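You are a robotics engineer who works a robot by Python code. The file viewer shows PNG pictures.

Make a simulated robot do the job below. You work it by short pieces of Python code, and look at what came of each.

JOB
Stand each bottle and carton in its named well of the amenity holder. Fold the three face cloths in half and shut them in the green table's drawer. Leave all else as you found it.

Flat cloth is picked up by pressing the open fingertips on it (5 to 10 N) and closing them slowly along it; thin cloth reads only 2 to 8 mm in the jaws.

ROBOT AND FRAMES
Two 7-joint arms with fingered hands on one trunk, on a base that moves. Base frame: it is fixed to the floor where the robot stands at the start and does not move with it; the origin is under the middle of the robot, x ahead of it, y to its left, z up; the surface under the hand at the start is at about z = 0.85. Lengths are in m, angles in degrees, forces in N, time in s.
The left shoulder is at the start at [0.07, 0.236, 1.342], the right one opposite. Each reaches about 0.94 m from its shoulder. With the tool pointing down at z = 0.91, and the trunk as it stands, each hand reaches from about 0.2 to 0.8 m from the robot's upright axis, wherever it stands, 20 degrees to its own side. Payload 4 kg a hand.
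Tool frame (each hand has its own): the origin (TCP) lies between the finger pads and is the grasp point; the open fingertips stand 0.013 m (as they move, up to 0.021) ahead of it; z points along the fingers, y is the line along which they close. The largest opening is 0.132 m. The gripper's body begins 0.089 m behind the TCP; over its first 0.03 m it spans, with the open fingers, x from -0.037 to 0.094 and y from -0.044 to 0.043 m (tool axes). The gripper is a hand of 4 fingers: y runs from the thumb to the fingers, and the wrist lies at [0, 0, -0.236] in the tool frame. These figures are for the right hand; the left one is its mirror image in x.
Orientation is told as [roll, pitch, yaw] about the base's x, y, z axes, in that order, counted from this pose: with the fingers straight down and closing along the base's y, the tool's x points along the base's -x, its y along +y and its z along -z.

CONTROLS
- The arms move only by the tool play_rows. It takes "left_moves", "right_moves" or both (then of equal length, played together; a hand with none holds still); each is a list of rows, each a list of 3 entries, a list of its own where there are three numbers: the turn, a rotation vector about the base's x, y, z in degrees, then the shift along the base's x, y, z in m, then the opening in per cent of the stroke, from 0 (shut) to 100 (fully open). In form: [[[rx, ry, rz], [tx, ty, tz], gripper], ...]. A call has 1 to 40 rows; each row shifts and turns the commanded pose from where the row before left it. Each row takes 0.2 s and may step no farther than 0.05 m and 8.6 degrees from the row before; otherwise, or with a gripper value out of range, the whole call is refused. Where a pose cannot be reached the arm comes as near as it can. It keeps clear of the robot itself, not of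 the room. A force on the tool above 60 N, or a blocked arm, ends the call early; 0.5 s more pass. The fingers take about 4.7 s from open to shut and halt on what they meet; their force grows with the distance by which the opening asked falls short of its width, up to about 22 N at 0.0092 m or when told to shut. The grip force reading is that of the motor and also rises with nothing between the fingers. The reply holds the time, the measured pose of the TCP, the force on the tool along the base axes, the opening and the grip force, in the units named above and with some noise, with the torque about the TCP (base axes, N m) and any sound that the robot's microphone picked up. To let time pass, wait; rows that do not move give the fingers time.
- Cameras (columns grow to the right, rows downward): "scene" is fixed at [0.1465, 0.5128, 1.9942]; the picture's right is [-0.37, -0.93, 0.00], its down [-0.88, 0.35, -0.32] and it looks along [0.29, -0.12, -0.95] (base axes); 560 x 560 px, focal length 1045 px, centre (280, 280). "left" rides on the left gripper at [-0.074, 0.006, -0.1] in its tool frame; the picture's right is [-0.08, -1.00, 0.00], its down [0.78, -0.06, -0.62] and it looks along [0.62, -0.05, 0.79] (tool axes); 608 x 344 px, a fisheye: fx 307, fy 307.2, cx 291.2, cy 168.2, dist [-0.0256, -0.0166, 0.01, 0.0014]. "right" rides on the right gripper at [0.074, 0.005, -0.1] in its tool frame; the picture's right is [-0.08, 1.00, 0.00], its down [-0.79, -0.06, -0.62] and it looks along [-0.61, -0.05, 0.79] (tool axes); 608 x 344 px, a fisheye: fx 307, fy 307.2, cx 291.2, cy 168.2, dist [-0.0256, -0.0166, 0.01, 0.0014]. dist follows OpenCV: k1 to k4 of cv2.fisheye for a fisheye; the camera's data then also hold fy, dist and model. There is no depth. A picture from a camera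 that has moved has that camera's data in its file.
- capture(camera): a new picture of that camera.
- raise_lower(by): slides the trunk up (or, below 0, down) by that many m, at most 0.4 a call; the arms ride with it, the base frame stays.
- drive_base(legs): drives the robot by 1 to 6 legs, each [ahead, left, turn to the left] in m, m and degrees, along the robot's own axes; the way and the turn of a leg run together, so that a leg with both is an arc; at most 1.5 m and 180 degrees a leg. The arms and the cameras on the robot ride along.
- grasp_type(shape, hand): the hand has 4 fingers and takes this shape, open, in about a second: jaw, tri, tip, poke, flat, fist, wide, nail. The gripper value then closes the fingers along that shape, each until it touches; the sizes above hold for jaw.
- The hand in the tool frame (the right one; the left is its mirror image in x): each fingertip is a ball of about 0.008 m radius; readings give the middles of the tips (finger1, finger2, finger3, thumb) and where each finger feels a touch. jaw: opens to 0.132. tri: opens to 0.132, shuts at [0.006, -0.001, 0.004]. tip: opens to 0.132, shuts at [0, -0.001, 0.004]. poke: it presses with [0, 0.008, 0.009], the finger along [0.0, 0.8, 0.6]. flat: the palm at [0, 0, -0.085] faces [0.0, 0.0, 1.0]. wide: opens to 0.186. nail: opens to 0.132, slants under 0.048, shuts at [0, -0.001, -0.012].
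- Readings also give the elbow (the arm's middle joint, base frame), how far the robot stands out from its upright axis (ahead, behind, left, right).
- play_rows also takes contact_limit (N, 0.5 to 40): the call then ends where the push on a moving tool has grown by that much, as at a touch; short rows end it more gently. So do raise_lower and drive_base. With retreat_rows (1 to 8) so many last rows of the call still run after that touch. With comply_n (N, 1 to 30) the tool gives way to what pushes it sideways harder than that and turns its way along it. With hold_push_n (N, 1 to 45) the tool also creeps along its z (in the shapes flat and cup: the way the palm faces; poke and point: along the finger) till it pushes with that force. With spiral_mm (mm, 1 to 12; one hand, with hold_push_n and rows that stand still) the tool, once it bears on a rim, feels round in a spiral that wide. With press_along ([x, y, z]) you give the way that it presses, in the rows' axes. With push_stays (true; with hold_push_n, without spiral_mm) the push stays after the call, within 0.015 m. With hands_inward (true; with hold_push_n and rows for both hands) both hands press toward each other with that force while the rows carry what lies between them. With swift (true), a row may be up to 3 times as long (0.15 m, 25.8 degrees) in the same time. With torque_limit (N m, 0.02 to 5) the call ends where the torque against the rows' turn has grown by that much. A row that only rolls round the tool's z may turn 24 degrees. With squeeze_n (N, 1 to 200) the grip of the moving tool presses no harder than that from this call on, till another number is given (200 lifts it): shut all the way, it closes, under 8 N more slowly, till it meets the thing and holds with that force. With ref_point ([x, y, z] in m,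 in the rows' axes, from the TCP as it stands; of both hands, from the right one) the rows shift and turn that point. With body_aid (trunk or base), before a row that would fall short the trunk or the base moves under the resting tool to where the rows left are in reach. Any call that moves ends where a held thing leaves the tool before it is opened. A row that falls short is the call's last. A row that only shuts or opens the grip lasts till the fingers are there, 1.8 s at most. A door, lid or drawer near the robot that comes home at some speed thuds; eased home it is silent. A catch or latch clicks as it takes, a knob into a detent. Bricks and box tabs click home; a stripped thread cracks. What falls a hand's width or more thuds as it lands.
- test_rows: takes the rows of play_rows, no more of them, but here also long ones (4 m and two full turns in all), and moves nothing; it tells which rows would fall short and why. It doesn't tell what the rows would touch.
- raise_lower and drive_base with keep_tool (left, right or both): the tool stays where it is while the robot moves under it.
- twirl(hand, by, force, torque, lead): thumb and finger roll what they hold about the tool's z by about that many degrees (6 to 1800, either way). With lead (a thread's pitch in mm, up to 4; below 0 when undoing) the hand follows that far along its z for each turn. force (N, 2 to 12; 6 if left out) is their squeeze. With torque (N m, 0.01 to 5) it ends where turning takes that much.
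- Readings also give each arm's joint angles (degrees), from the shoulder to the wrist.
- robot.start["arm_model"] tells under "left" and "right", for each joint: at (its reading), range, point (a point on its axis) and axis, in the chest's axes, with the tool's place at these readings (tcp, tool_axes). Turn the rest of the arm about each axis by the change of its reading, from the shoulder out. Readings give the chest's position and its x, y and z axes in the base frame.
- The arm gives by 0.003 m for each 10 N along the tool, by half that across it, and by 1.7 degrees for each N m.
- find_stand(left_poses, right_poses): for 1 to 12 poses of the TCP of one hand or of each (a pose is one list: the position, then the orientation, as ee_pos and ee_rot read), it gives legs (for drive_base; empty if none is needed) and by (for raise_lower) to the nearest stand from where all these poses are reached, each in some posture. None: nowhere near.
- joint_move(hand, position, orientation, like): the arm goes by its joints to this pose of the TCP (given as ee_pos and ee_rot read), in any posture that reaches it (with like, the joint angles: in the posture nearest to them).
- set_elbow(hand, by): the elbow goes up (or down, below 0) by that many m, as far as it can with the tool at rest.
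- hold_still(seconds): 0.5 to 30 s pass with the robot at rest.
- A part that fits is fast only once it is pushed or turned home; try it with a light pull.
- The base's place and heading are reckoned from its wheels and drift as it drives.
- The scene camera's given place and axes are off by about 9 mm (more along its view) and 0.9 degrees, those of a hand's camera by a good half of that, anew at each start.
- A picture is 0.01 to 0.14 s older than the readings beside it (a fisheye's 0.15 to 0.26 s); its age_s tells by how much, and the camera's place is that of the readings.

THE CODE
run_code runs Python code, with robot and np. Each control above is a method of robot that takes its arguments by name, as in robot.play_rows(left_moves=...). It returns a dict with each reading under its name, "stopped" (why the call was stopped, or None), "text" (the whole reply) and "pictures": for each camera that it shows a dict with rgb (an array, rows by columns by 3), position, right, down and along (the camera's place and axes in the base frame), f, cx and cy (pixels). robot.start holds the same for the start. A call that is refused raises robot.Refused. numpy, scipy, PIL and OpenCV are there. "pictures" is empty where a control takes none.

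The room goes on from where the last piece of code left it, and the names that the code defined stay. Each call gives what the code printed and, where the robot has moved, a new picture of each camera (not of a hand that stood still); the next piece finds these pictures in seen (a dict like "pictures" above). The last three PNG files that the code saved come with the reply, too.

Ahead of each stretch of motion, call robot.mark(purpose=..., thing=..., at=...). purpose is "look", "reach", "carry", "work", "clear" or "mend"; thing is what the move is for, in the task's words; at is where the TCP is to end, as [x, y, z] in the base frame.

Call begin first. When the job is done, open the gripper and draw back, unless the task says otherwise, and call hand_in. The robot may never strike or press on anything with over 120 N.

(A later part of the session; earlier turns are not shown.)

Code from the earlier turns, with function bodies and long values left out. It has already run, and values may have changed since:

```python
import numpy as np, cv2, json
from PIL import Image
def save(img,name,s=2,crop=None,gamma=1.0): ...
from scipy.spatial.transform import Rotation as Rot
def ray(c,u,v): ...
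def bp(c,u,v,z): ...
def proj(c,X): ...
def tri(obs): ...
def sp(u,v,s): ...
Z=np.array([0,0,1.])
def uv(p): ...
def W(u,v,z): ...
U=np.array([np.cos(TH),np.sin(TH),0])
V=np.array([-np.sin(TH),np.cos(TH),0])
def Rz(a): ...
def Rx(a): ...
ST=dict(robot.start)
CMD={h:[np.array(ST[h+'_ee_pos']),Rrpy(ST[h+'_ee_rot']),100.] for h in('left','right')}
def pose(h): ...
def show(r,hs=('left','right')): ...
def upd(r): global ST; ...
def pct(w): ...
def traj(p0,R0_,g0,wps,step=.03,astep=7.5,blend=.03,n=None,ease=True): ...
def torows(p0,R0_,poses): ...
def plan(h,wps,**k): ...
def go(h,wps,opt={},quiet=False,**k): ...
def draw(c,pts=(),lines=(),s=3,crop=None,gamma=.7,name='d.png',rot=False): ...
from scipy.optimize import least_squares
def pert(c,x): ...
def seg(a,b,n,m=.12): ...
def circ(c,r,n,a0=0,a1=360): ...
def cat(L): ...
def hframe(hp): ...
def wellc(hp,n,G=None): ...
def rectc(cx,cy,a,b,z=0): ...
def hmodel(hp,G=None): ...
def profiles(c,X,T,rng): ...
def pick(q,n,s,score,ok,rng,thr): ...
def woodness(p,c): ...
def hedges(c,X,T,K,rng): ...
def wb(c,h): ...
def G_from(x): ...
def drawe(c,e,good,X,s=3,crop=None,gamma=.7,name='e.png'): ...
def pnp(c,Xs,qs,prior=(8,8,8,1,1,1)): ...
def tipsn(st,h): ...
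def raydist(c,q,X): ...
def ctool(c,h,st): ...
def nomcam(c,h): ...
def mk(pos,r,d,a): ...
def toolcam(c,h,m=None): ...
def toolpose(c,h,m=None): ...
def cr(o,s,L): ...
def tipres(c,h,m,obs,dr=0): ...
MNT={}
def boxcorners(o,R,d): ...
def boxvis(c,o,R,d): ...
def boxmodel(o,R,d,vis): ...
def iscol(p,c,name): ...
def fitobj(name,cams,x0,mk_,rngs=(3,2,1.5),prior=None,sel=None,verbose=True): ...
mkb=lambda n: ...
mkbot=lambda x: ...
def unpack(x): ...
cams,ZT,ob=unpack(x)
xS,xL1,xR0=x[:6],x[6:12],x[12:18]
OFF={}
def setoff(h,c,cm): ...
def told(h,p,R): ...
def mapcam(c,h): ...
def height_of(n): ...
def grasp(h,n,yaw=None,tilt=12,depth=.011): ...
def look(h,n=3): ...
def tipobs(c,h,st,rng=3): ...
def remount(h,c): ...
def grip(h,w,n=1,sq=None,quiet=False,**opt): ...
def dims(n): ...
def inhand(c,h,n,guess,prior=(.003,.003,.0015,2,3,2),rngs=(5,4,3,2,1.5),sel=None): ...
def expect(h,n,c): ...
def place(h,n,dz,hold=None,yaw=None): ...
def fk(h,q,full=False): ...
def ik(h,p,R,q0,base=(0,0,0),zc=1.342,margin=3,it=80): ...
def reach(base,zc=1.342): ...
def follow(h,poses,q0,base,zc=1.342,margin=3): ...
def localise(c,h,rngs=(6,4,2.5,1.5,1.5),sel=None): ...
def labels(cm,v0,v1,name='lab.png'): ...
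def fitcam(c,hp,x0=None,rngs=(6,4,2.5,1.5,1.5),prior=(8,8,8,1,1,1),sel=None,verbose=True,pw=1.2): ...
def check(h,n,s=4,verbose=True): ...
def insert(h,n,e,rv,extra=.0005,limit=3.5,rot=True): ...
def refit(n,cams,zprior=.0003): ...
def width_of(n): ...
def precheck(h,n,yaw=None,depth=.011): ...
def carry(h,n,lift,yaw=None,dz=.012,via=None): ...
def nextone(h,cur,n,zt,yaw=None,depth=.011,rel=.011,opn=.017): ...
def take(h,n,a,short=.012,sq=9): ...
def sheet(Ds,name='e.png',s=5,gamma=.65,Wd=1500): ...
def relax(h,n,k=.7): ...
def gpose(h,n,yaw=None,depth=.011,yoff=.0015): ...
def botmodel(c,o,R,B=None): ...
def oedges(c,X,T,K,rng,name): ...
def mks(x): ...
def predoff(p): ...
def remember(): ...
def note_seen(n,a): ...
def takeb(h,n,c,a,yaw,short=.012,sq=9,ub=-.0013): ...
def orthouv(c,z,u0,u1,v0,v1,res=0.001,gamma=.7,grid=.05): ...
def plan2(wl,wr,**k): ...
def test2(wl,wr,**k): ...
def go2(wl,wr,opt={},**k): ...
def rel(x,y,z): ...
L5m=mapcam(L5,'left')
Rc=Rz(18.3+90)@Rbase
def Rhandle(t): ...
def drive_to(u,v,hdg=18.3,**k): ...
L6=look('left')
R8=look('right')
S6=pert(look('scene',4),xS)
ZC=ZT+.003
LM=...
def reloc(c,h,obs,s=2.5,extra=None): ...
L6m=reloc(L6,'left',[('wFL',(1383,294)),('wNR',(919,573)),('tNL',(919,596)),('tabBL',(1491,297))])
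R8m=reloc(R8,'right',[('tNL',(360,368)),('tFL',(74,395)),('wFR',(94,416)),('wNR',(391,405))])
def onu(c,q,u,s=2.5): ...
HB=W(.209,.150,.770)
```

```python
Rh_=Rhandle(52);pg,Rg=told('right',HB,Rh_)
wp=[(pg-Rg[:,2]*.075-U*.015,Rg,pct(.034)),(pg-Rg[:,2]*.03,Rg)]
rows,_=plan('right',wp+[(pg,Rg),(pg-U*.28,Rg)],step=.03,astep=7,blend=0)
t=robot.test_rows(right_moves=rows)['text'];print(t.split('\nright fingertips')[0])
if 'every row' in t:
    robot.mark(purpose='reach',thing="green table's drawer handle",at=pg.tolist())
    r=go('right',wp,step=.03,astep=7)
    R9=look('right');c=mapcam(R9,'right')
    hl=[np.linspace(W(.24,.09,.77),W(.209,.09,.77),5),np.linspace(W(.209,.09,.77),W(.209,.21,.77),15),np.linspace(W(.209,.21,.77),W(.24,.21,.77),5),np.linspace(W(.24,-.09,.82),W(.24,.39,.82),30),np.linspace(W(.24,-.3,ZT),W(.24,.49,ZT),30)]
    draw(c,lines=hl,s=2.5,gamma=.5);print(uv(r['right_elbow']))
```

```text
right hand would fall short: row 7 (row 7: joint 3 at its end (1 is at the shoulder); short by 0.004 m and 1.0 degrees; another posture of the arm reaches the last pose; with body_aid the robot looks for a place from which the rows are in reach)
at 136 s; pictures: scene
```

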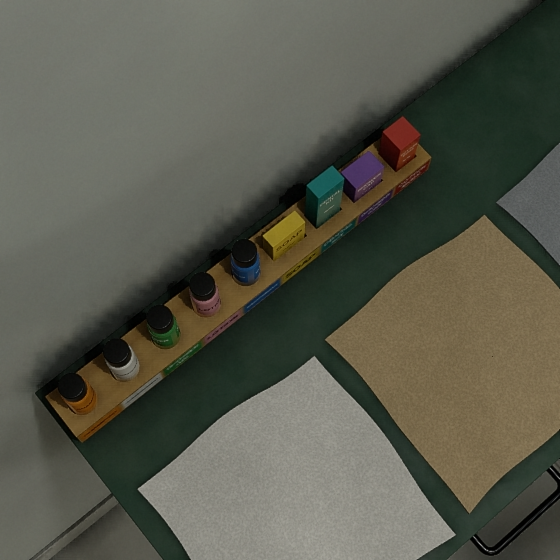

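```python
Rh_=Rhandle(50);pg,Rg=told('right',HB,Rh_)
wp=[(pg-Rg[:,2]*.07,Rg,pct(.034)),(pg-Rg[:,2]*.03,Rg)]
rows,_=plan('right',wp+[(pg,Rg),(pg-U*.28,Rg)],step=.03,astep=7,blend=0)
t=robot.test_rows(right_moves=rows)['text'];print(t.split('\nright fingertips')[0])
robot.mark(purpose='reach',thing="green table's drawer handle",at=pg.tolist())
if 'every row' in t or 'short by 0.00' in t:
    r=go('right',wp,step=.03,astep=7)
    R9=look('right');c=mapcam(R9,'right')
    hl=[np.linspace(W(.24,.09,.77),W(.209,.09,.77),5),np.linspace(W(.209,.09,.77),W(.209,.21,.77),15),np.linspace(W(.209,.21,.77),W(.24,.21,.77),5),np.linspace(W(.24,-.09,.82),W(.24,.39,.82),30),np.linspace(W(.24,-.3,ZT),W(.24,.49,ZT),30)]
    draw(c,lines=hl,s=2.5,gamma=.5);print(uv(r['right_elbow']))
```

```text
every row is in reach
t 140.3 stopped: None
right pos [0.1295 0.1911 0.7895] uv [0.183  0.1408 0.7895] rot [-49.7, 0.0, 108.2] F [0.0, 0.4, -0.2] T [-0.05, -0.04, -0.04] w 0.0344 gf 0.0 j [54.0, 39.6, -131.1, 106.5, 51.5, -61.9, -105.7]
  | right joints allow a turn about the tool's z of: [360.0, -80.0]
[-0.013  -0.1189  1.157 ]
at 140 s; pictures: scene, right, d.png
```

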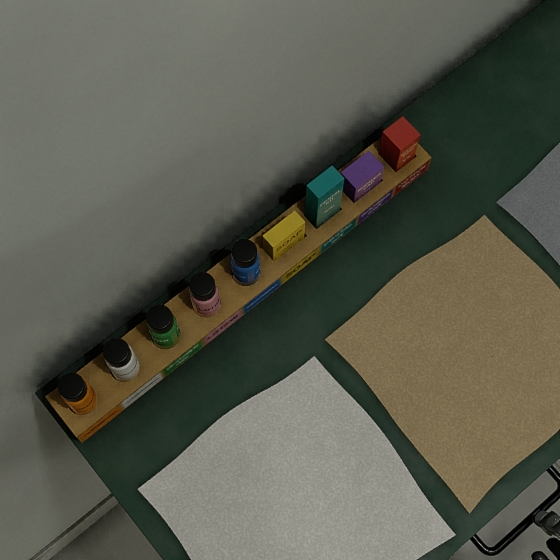

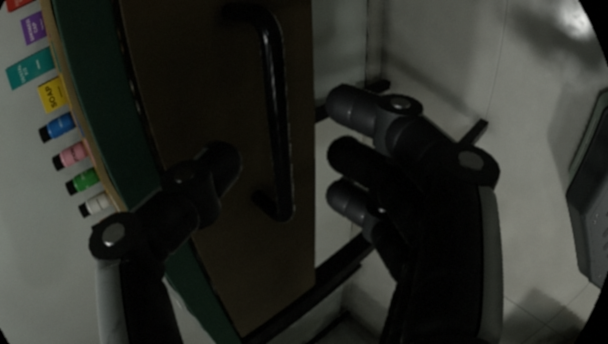

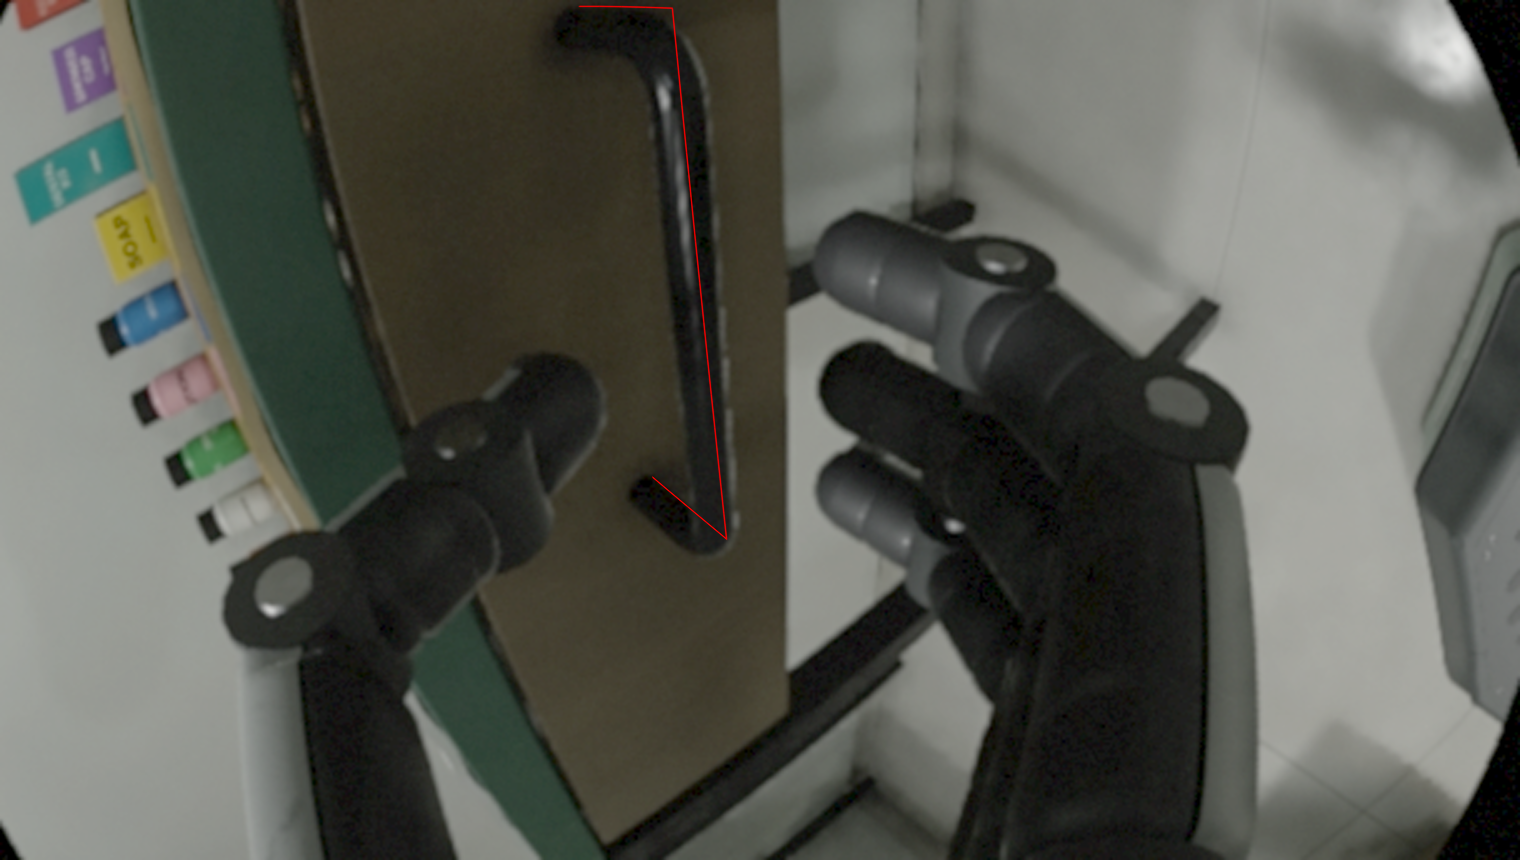

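```python
def linedist(c,q,A,d):
    r_=ray(c,*sp(*q,2.5));n=np.cross(r_,d);n/=np.linalg.norm(n);return (A-c['position'])@n
def F(x):
    t=W(*x[:3])*1e-3;so=x[3]*1e-3
    out=list((proj(c,[W(.24,.09,.77)+t,W(.24,.21,.77)+t])-np.array([sp(572,25,2.5),sp(643,492,2.5)])).ravel())
    out+=[linedist(c,q,W(.24-so,.15,.77)+t,V)*2000 for q in[(683,150),(698,320),(712,480)]]
    return np.r_[out,x[:3]/8,(x[3]-31)/2]
s=least_squares(F,[0,0,0,31]);print(s.x,s.fun.round(2))
bar=W(.24-s.x[3]*1e-3,.15,.77)+W(*s.x[:3])*1e-3
pm,Rm=toolpose(c,'right',MNT['right']);print('bar in tool',Rm.T@(bar-pm))
```

```text
[-0.4062  3.4856  2.6117 32.405 ] [-0.78  0.02  1.47 -0.19  1.23  0.28 -1.22 -0.05  0.44  0.33  0.7 ]
bar in tool [-0.004  -0.0031  0.0269]
at 140 s; pictures: none, as the robot has not moved
```

```python
p,R=pose('right');zt,yt=R[:,2],R[:,1]
rows=[[[0,0,0],(zt*.012-yt*.0025).tolist(),pct(.026)],[[0,0,0],(zt*.011).tolist(),pct(.026)],[[0,0,0],(zt*.004).tolist(),pct(.016)],[[0,0,0],(zt*.003).tolist(),pct(.016)],[[0,0,0],[0,0,0],0],[[0,0,0],[0,0,0],0]]
r=upd(robot.play_rows(right_moves=rows,squeeze_n=200,contact_limit=12));CMD['right'][2]=0;show(r,('right',));print(r['right_fingertips'])
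save(look('right'),'r.png',2.5,gamma=.5)
```

```text
t 144.0 stopped: None
right pos [0.1538 0.1994 0.769 ] uv [0.2086 0.141  0.769 ] rot [-49.7, 0.1, 108.2] F [2.1, 1.4, -1.9] T [-0.03, -0.07, -0.04] w 0.0036 gf 22.1 j [50.1, 40.0, -123.0, 100.9, 41.8, -58.3, -101.6]
  | left_mean force: [0.21, 0.4, 0.03]
  | right_mean force: [2.57, 1.61, -1.35]
  | right_touch: [[0.0227, 0.0075, -0.0059], -, [-0.023, 0.0052, -0.005], -]
  | right joints allow a turn about the tool's z of: [360.0, -100.0]
[[0.023, 0.0044, 0.0042], [-0.0001, 0.0062, 0.005], [-0.023, 0.0033, 0.0029], [0.0003, -0.0058, -0.0009]]
at 144 s; pictures: scene, right, r.png
```

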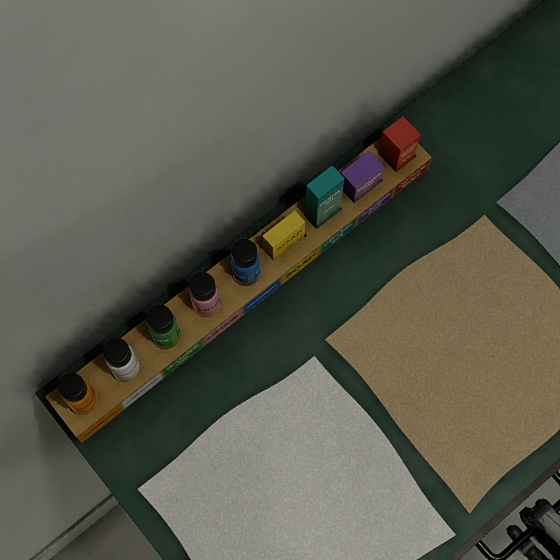

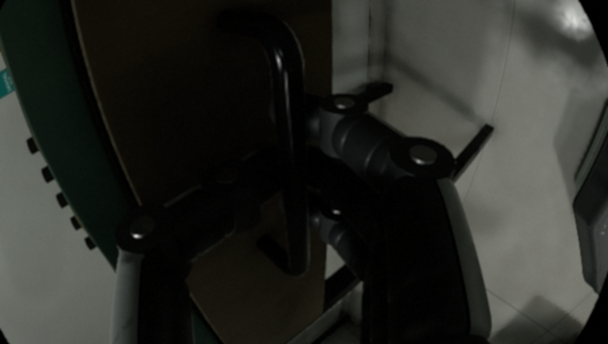

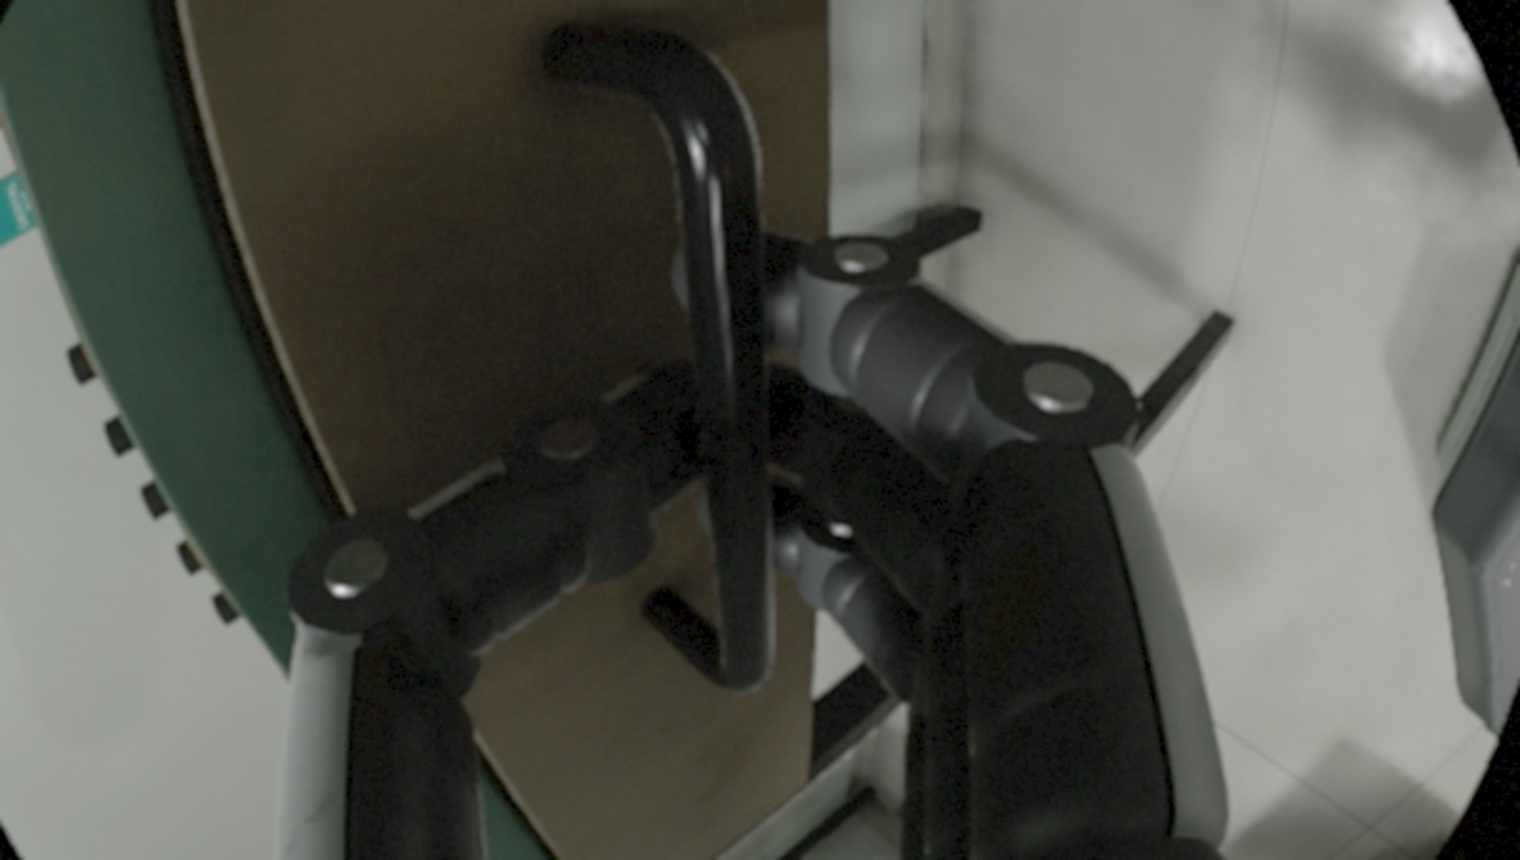

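```python
p0h=pose('right')[0].copy()
Ut=OFF['right'][1].T@U;Ut[2]=0;Ut/=np.linalg.norm(Ut)
robot.mark(purpose='work',thing="green table's drawer",at=(p0h-Ut*.25).tolist())
rows=[[[0,0,0],(-Ut*d).tolist(),0] for d in [.006,.012]+[.018]*8+[.012]]
r=upd(robot.play_rows(right_moves=rows,comply_n=8));show(r,('right',))
if not r['stopped']:
    rows=[[[0,0,0],(-Ut*.005).tolist(),0]]*16
    r=upd(robot.play_rows(right_moves=rows,contact_limit=10));show(r,('right',))
print('pulled',(p0h-pose('right')[0])@Ut)
L7=look('left');save(L7,'l.png',2.5,gamma=.6)
```

```text
t 146.7 stopped: None
right pos [-0.0116  0.1443  0.7687] uv [0.0343 0.1406 0.7687] rot [-49.7, 0.0, 108.3] F [1.4, 1.4, -5.1] T [-0.01, -0.06, -0.06] w 0.0 gf 21.8 j [18.9, 41.2, -115.1, 109.9, 84.7, -44.7, -146.8]
  | right_touch: [[0.0229, 0.0077, -0.0057], -, [-0.0239, 0.0073, -0.0058], -]
  | right joints allow a turn about the tool's z of: [330.0, -20.0]
t 150.3 stopped: None
right pos [-0.0862  0.1185  0.769 ] uv [-0.0446  0.1396  0.769 ] rot [-49.9, 0.1, 108.2] F [1.9, 2.3, -7.3] T [0.0, -0.15, -0.05] w 0.0 gf 22.3 j [-12.8, 42.7, -87.4, 112.3, 76.9, -26.1, -157.3]
  | right_touch: [[0.0229, 0.0069, -0.0061], -, [-0.023, 0.0067, -0.0063], -]
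  | right joints allow a turn about the tool's z of: [340.0, -10.0]
pulled 0.25326702732953976
at 150 s; pictures: scene, right, l.png
```

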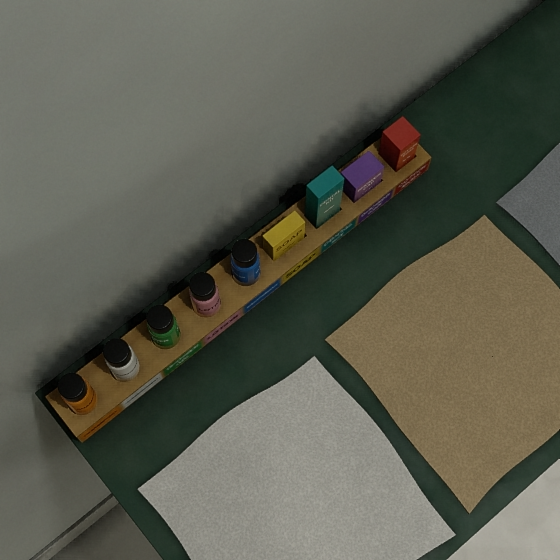

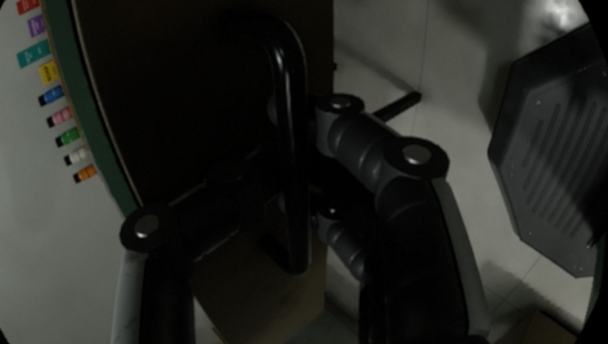

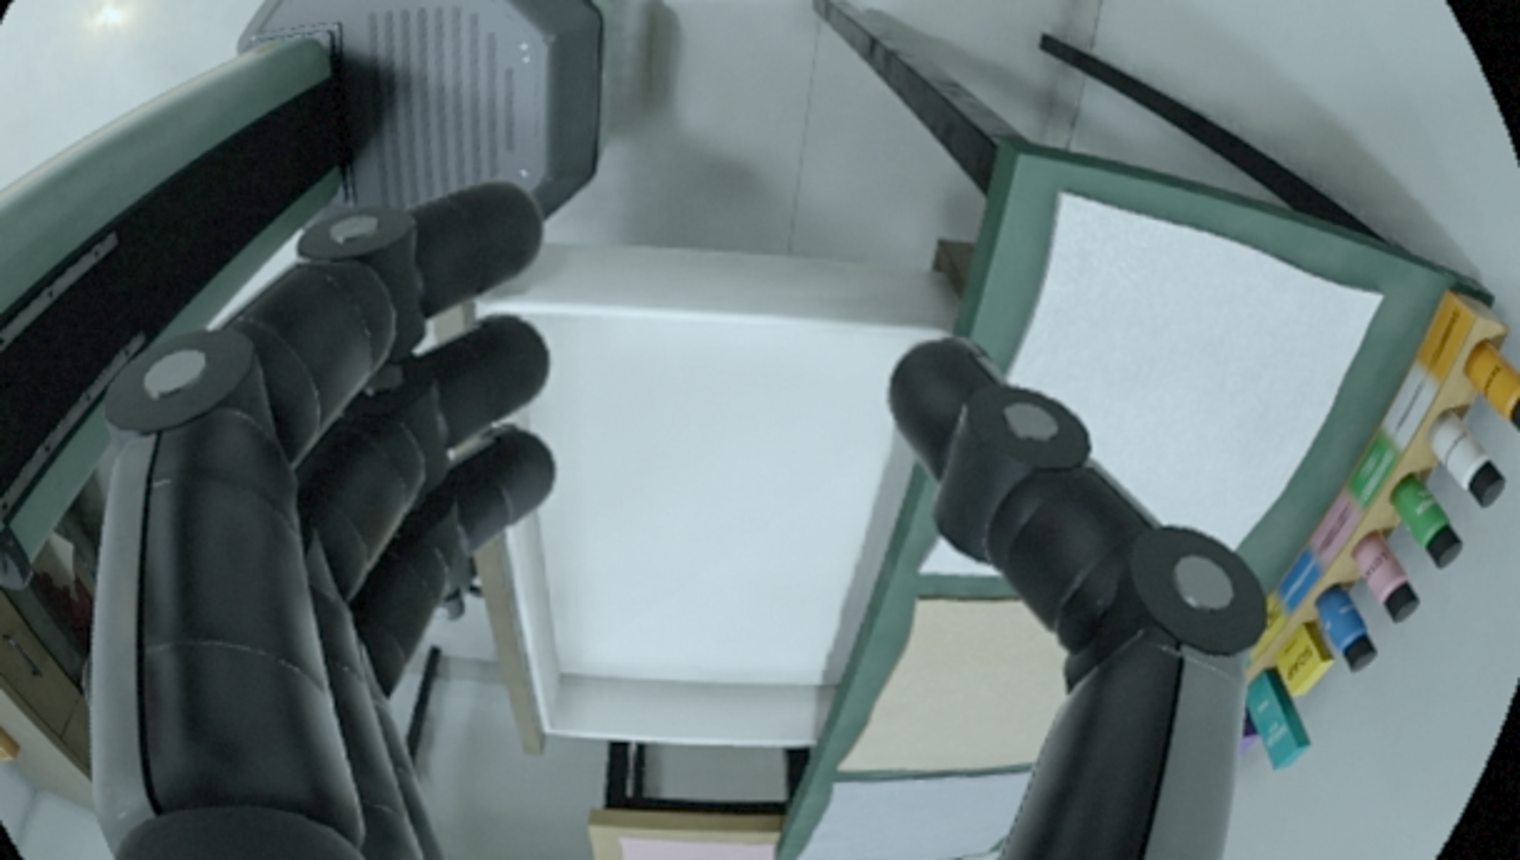

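```python
L7m=mapcam(L7,'left');S7=pert(look('scene',4),xS)
def onv(c,q,v,s=2.5):
    d=ray(c,*sp(*q,s));p=c['position'];return uv(p+d*(v-p@V)/(d@V))
print('panel far top',uv(bp(L7m,*sp(543,752,2.5),.82)),uv(bp(L7m,*sp(525,752,2.5),.82)))
for v in(-.06,-.07): print(v,'far wall top',onv(L7m,(548,733),v),'floor',onv(L7m,(560,675),v),onv(L7m,(830,686),v))
for v in(.36,.37): print(v,'near wall top',onv(L7m,(700,312),v),'bottom',onv(L7m,(700,250),v))
print('scene: drawer floor visible',S7['rgb'][540,540])
a=orthouv(L7m,ZC,.2,.56,-.35,.52,.0007,.7,.05);b=orthouv(S7,ZC,.2,.56,-.35,.52,.0007,.7,.05)
Image.fromarray(np.vstack([a,b])).save('o1.png')
Image.fromarray(orthouv(L7m,.735,-.1,.3,-.2,.5,.0007,1.3,.05)).save('o2.png')
```

```text
panel far top [-0.0061 -0.0836  0.82  ] [-0.0238 -0.0875  0.82  ]
-0.06 far wall top [ 0.0002 -0.06    0.8113] floor [ 0.0042 -0.06    0.7452] [ 0.2662 -0.06    0.7457]
-0.07 far wall top [-0.0015 -0.07    0.8059] floor [ 0.0026 -0.07    0.7388] [ 0.2688 -0.07    0.7393]
0.36 near wall top [0.1132 0.36   0.7808] bottom [0.1123 0.36   0.6997]
0.37 near wall top [0.1127 0.37   0.7984] bottom [0.1119 0.37   0.7212]
scene: drawer floor visible [169 167 156]
at 150 s; pictures: o1.png, o2.png
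```

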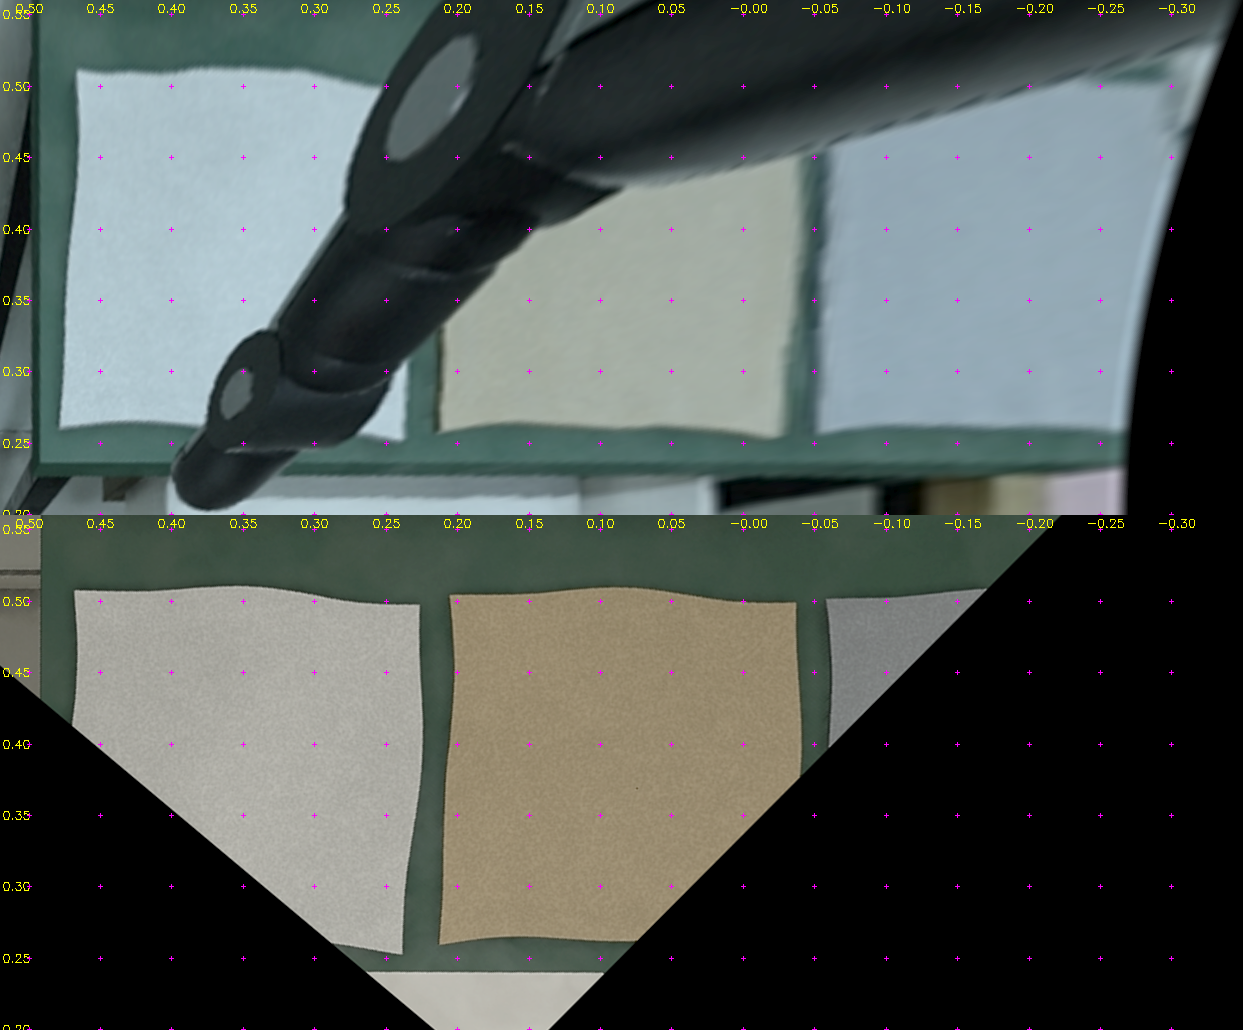

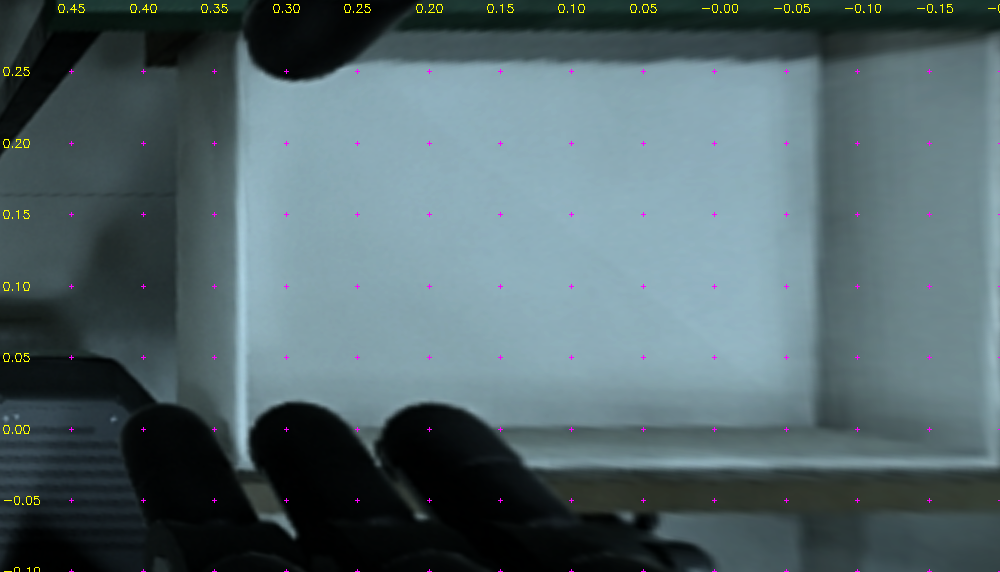

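```python
ZF=.737
CL={'white':dict(c=(.380,.349),a=-2.4),'tan':dict(c=(.3815,.084),a=-1.2),'grey':dict(c=(.384,-.179),a=0.)}
HS=.088
def pinchpose(h,name,z):
    C=CL[name];Q=Rz(C['a']);sg=1 if h=='left' else -1
    return W(*C['c'],z)+sg*HS*(Q@V),Q@Rc
def drawerpose(h,u,z,v=.15):
    sg=1 if h=='left' else -1
    return W(u,v+sg*HS,z),Rc
ZP=ZC+.0132
p,R=pose('right')
pl1,Rl1=told('left',*pinchpose('left','white',ZP+.03));pr1,Rr1=told('right',*pinchpose('right','white',ZP+.03))
Rm_=Rot.from_rotvec(Rot.from_matrix(Rr1@R.T).as_rotvec()*.35).as_matrix()@R
wr0=[(p-R[:,2]*.05,R,pct(.03)),(W(-.04,.15,.93),Rm_,pct(.055))]
def chain(h,name):
    T=lambda *a:told(h,*a)
    return [T(*pinchpose(h,name,ZP+.03)),T(*pinchpose(h,name,ZP)),T(*pinchpose(h,name,ZP+.14)),T(*drawerpose(h,.05,ZP+.14)),T(*drawerpose(h,.04,.86)),T(*drawerpose(h,.165,.76))]
def longrows(h,wps):
    p,R=pose(h);return torows(p,R,[(w[0],w[1],50) for w in wps])
pl,Rl=pose('left')
a=longrows('left',[(pl,Rl),(pl,Rl)]+chain('left','white'));b=longrows('right',wr0+chain('right','white'))
print(robot.test_rows(left_moves=a,right_moves=b)['text'])
```

```text
left hand would fall short: row 6, 7, 8 (row 6: the arm would meet the other arm; short by 0.059 m and 0.0 degrees; another posture of the arm reaches the last pose; with body_aid the robot looks for a place from which the rows are in reach)
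right hand would fall short: row 2, 3, 6, 7, 8 (row 2: joint 5, 7 at its end (1 is at the shoulder); short by 0.103 m and 14.0 degrees; another posture of the arm reaches the last pose; with body_aid the robot looks for a place from which the rows are in reach)
left fingertips at the last pose, as now bent (base frame): [[0.046, 0.281, 0.752], [0.053, 0.259, 0.752], [0.06, 0.237, 0.752], [0.122, 0.281, 0.752]]
right fingertips at the last pose, as now bent (base frame): [[0.141, 0.077, 0.758], [0.13, 0.098, 0.757], [0.126, 0.121, 0.759], [0.14, 0.101, 0.763]]
at 150 s; pictures: scene
```

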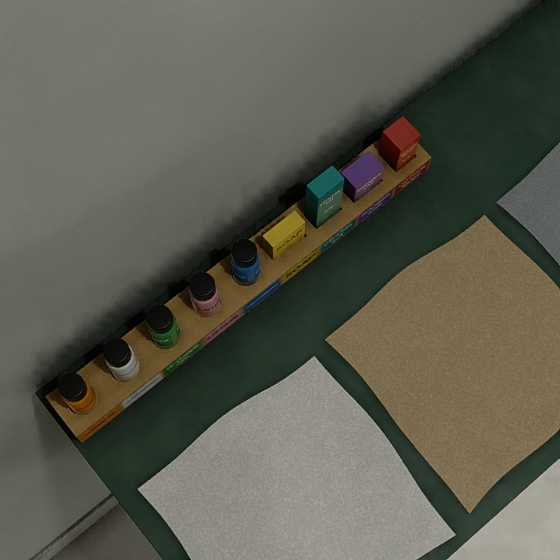

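```python
def tt(h,wps,**k):
    rows,_=plan(h,wps,**k)
    t=robot.test_rows(**{h+'_moves':rows})['text'].split('\n'+h+' fingertips')[0];print(len(rows),t[:230]);return t
p,R=pose('right')
for z1,t1,u2,z2,t2 in[(.85,50,.14,.90,35),(.85,60,.14,.90,40),(.86,65,.12,.92,40),(.85,55,.18,.92,45)]:
    wr0=[(p-R[:,2]*.04,R),(W(-.065,.14,z1),Rhandle(t1)),(W(u2,.16,z2),Rhandle(t2)),(W(.30,.22,.96),Rhandle(10)),(pr1,Rr1)]
    tt('right',wr0,step=.03,astep=7,blend=.03)
```

```text
21 right hand would fall short: row 4, 5, 7 (row 4: joint 5, 7 at its end (1 is at the shoulder); short by 0.009 m and 0.0 degrees; another posture of the arm reaches the last pose; with body_aid the robot looks for a place from whic
21 right hand would fall short: row 6, 7 (row 6: joint 5, 7 at its end (1 is at the shoulder); short by 0.019 m and 2.0 degrees; another posture of the arm reaches the last pose; with body_aid the robot looks for a place from which t
21 right hand would fall short: row 6, 7, 8, 9, 10, 12 (row 6: joint 5, 7 at its end (1 is at the shoulder); short by 0.019 m and 2.0 degrees; another posture of the arm reaches the last pose; with body_aid the robot looks for a plac
21 right hand would fall short: row 5, 7 (row 5: joint 5, 7 at its end (1 is at the shoulder); short by 0.01 m and 1.0 degrees; another posture of the arm reaches the last pose; with body_aid the robot looks for a place from which th
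at 150 s; pictures: scene
```

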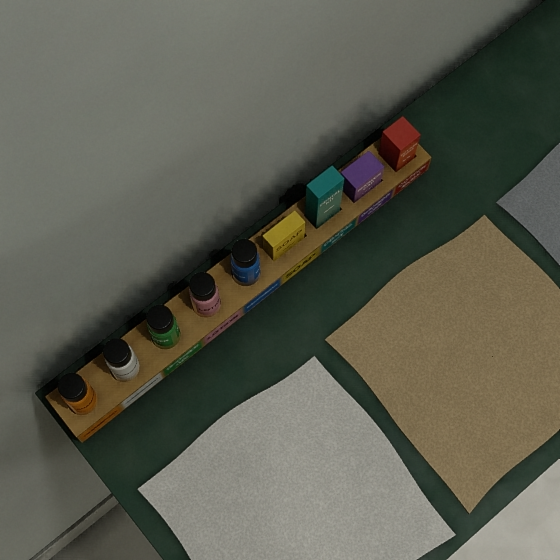

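```python
for roll,t1,v1 in[(20,50,.14),(35,50,.14),(25,50,.10),(25,40,.14),(45,45,.14)]:
    wr0=[(p-R[:,2]*.04,R),(W(-.06,v1,.885),Rhandle(t1)@Rz(roll)),(W(.14,.16,.92),Rhandle(35)@Rz(roll*.7)),(W(.30,.22,.95),Rhandle(10)),(pr1,Rr1)]
    tt('right',wr0,step=.03,astep=7,blend=.03)
```

```text
21 right hand would fall short: row 8, 9 (row 8: joint 5, 7 at its end (1 is at the shoulder); short by 0.02 m and 2.0 degrees; another posture of the arm reaches the last pose; with body_aid the robot looks for a place from which th
23 right hand would fall short: row 12, 13 (row 12: joint 5, 7 at its end (1 is at the shoulder); short by 0.02 m and 2.0 degrees; another posture of the arm reaches the last pose; with body_aid the robot looks for a place from which
22 right hand would fall short: row 11 (row 11: joint 5, 7 at its end (1 is at the shoulder); short by 0.02 m and 2.0 degrees; another posture of the arm reaches the last pose; with body_aid the robot looks for a place from which the
22 right hand would fall short: row 7, 8, 9, 11 (row 7: joint 4, 5, 7 at its end (1 is at the shoulder); short by 0.01 m and 1.0 degrees; another posture of the arm reaches the last pose; with body_aid the robot looks for a place fro
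25 right hand would fall short: row 14, 15 (row 14: joint 5, 7 at its end (1 is at the shoulder); short by 0.029 m and 3.0 degrees; another posture of the arm reaches the last pose; with body_aid the robot looks for a place from whic
at 150 s; pictures: scene
```

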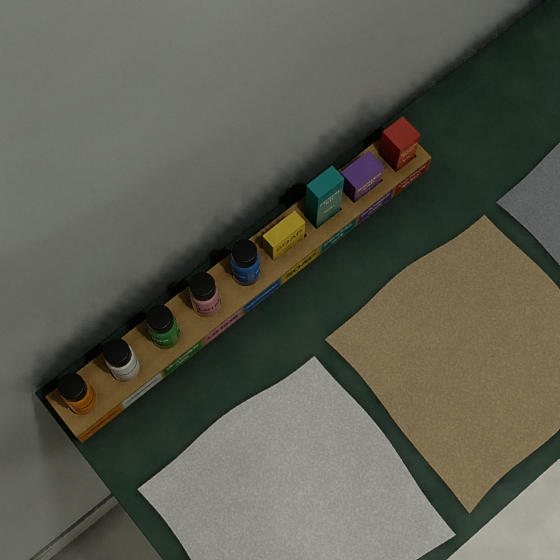

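```python
b=ST['robot x, y, heading'];zc=ST['chest position'][2];print(b,ST['chest position'])
def fkw(h,q,b=None,full=False):
    b=b or ST['robot x, y, heading'];P_,R_,pts,_=fk(h,q,True);Rb=Rz(b[2]);o=np.array([b[0],b[1],ST['chest position'][2]])
    return (o+Rb@(P_+[.005,0,0]),Rb@R_,(pts+[.005,0,0])@Rb.T+o)
p,R=pose('right')
w0=[(p-R[:,2]*.04,R),(W(-.065,.14,.89),Rhandle(50)@Rz(15))]
tt('right',w0,step=.03,astep=7,blend=.02)
Q,e=follow('right',traj(p,R,0,w0),ST['right_joint angles'],b,zc,margin=1);q0=Q[-1];print(q0.round(),e)
tgt=told('right',*pinchpose('right','white',ZP+.07))
for like in([100,5,-110,70,-65,10,-20],[90,10,-100,60,-60,-10,-30],[70,10,-70,60,-45,-50,-30],[60,20,-50,55,0,-75,-90]):
    q1,e=ik('right',*tgt,like,b,zc,it=200);print('end',q1.round(),round(e*1000))
    print('   ',' '.join('(%.2f %.2f %.2f)'%tuple(uv(fkw('right',q0+(q1-q0)*t)[0])) for t in np.linspace(0,1,9)))
```

```text
[-0.3786, 0.2127, 17.5] [-0.377, 0.2159, 1.339]
6 every row is in reach
[ -28.   44.  -80.  138.   83.  -20. -168.] 3.2271917446202975e-05
end [  91.   -4. -124.   40.  -67.   27.  -39.] 0
    (-0.06 0.14 0.89) (-0.01 0.28 0.89) (0.01 0.41 0.89) (-0.00 0.50 0.87) (0.00 0.53 0.82) (0.05 0.51 0.76) (0.15 0.43 0.74) (0.27 0.34 0.80) (0.37 0.25 0.94)
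end [  86.   -5. -110.   32.  -76.   15.  -50.] 0
    (-0.06 0.14 0.89) (-0.01 0.27 0.88) (0.02 0.40 0.87) (0.03 0.48 0.83) (0.06 0.51 0.78) (0.11 0.49 0.73) (0.20 0.42 0.73) (0.30 0.33 0.80) (0.37 0.25 0.94)
end [ 83.  -6. -98.  24. -81.   4. -57.] 0
    (-0.06 0.14 0.89) (-0.00 0.27 0.87) (0.04 0.38 0.84) (0.06 0.46 0.80) (0.11 0.49 0.75) (0.17 0.47 0.72) (0.26 0.40 0.74) (0.33 0.32 0.81) (0.37 0.25 0.94)
end [  46.  -13.    0.   55.  -38. -105. -132.] 0
    (-0.06 0.14 0.89) (0.03 0.19 0.86) (0.13 0.21 0.83) (0.22 0.20 0.82) (0.30 0.19 0.83) (0.35 0.18 0.84) (0.38 0.19 0.86) (0.38 0.21 0.90) (0.37 0.25 0.94)
at 150 s; pictures: scene
```

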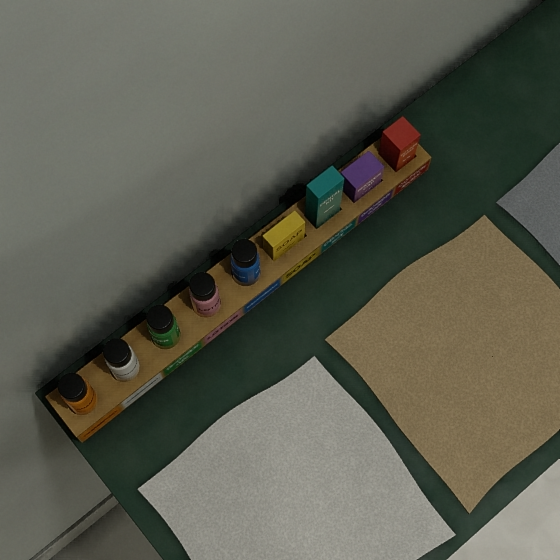

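```python
def RU(a): return Rot.from_rotvec(U*np.radians(a)).as_matrix()
for a1,t1,r1,a2,t2 in[(15,45,10,30,20),(25,45,0,35,20),(20,40,10,40,10),(10,50,15,30,30),(30,40,10,45,15)]:
    wr0=[(p-R[:,2]*.04,R),(W(-.06,.15,.89),RU(a1)@Rhandle(t1)@Rz(r1)),(W(.14,.20,.94),RU(a2)@Rhandle(t2)),(W(.30,.25,.96),Rc)]
    print((a1,t1,r1,a2,t2),end=' ');tt('right',wr0,step=.03,astep=7,blend=.03)
```

```text
(15, 45, 10, 30, 20) 19 right hand would fall short: row 7, 8, 9 (row 7: joint 4, 5 at its end (1 is at the shoulder); short by 0.017 m and 2.0 degrees; another posture of the arm reaches the last pose; with body_aid the robot looks for a place from whic
(25, 45, 0, 35, 20) 19 every row is in reach
(20, 40, 10, 40, 10) 20 right hand would fall short: row 7, 8, 9, 10 (row 7: joint 4 at its end (1 is at the shoulder); short by 0.013 m and 3.0 degrees; another posture of the arm reaches the last pose; with body_aid the robot looks for a place from whi
(10, 50, 15, 30, 30) 19 every row is in reach
(30, 40, 10, 45, 15) 22 every row is in reach
at 150 s; pictures: scene
```

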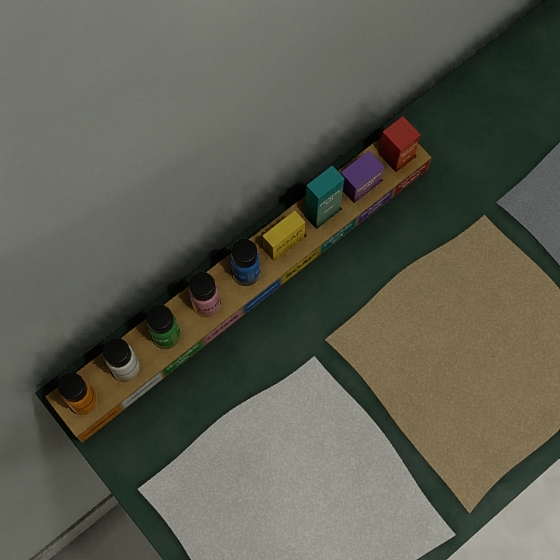

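```python
GO=pct(.056)
pl1,Rl1=told('left',*pinchpose('left','white',ZP+.035));pr1,Rr1=told('right',*pinchpose('right','white',ZP+.035))
wr0=[(p-R[:,2]*.04,R,pct(.03)),(W(-.06,.15,.89),RU(10)@Rhandle(50)@Rz(15),GO),(W(.14,.20,.94),RU(30)@Rhandle(30)),(W(.32,.245,.95),Rr1),(pr1,Rr1)]
wl0=[(W(.33,.44,.98),Rl1,GO),(pl1,Rl1)]
if test2(wl0,wr0,step=.03,astep=7,blend=.03):
    robot.mark(purpose='clear',thing="green table's drawer handle",at=W(-.06,.15,.89).tolist())
    grip('right',.028,1,quiet=True)
    robot.mark(purpose='reach',thing='white face cloth',at=(pr1-Z*.035).tolist())
    r=go2(wl0,wr0,step=.03,astep=7,blend=.03)
    L8=look('left');R10=look('right')
    a=orthouv(mapcam(L8,'left'),ZC,.2,.56,.1,.55,.0007,.7,.05);b_=orthouv(mapcam(R10,'right'),ZC,.2,.56,.1,.55,.0007,.55,.05)
    Image.fromarray(np.hstack([a,b_])).save('o1.png')
    save(L8,'l.png',2.5,gamma=.65);save(R10,'r.png',2.5,gamma=.55)
```

```text
22 every row is in reach
t 160.0 stopped: None
left pos [0.2331 0.5273 0.9004] uv [0.3869 0.4274 0.9004] rot [0.7, 0.0, 105.2] F [0.0, 0.2, 0.3] T [-0.03, 0.01, 0.0] w 0.0552 gf 0.1 j [88.0, -0.4, -127.1, 38.5, -63.6, 27.1, -46.5]
right pos [0.275  0.3551 0.9096] uv [0.3726 0.2508 0.9096] rot [-0.1, -0.3, 106.0] F [0.1, -0.1, 0.1] T [0.01, 0.01, -0.01] w 0.0561 gf 0.1 j [88.1, -2.5, -121.2, 40.8, -66.5, 21.6, -40.0]
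  | left joints allow a turn about the tool's z of: [140.0, -240.0]
  | right joints allow a turn about the tool's z of: [250.0, -150.0]
at 160 s; pictures: scene, right, left, o1.png, l.png, r.png
```

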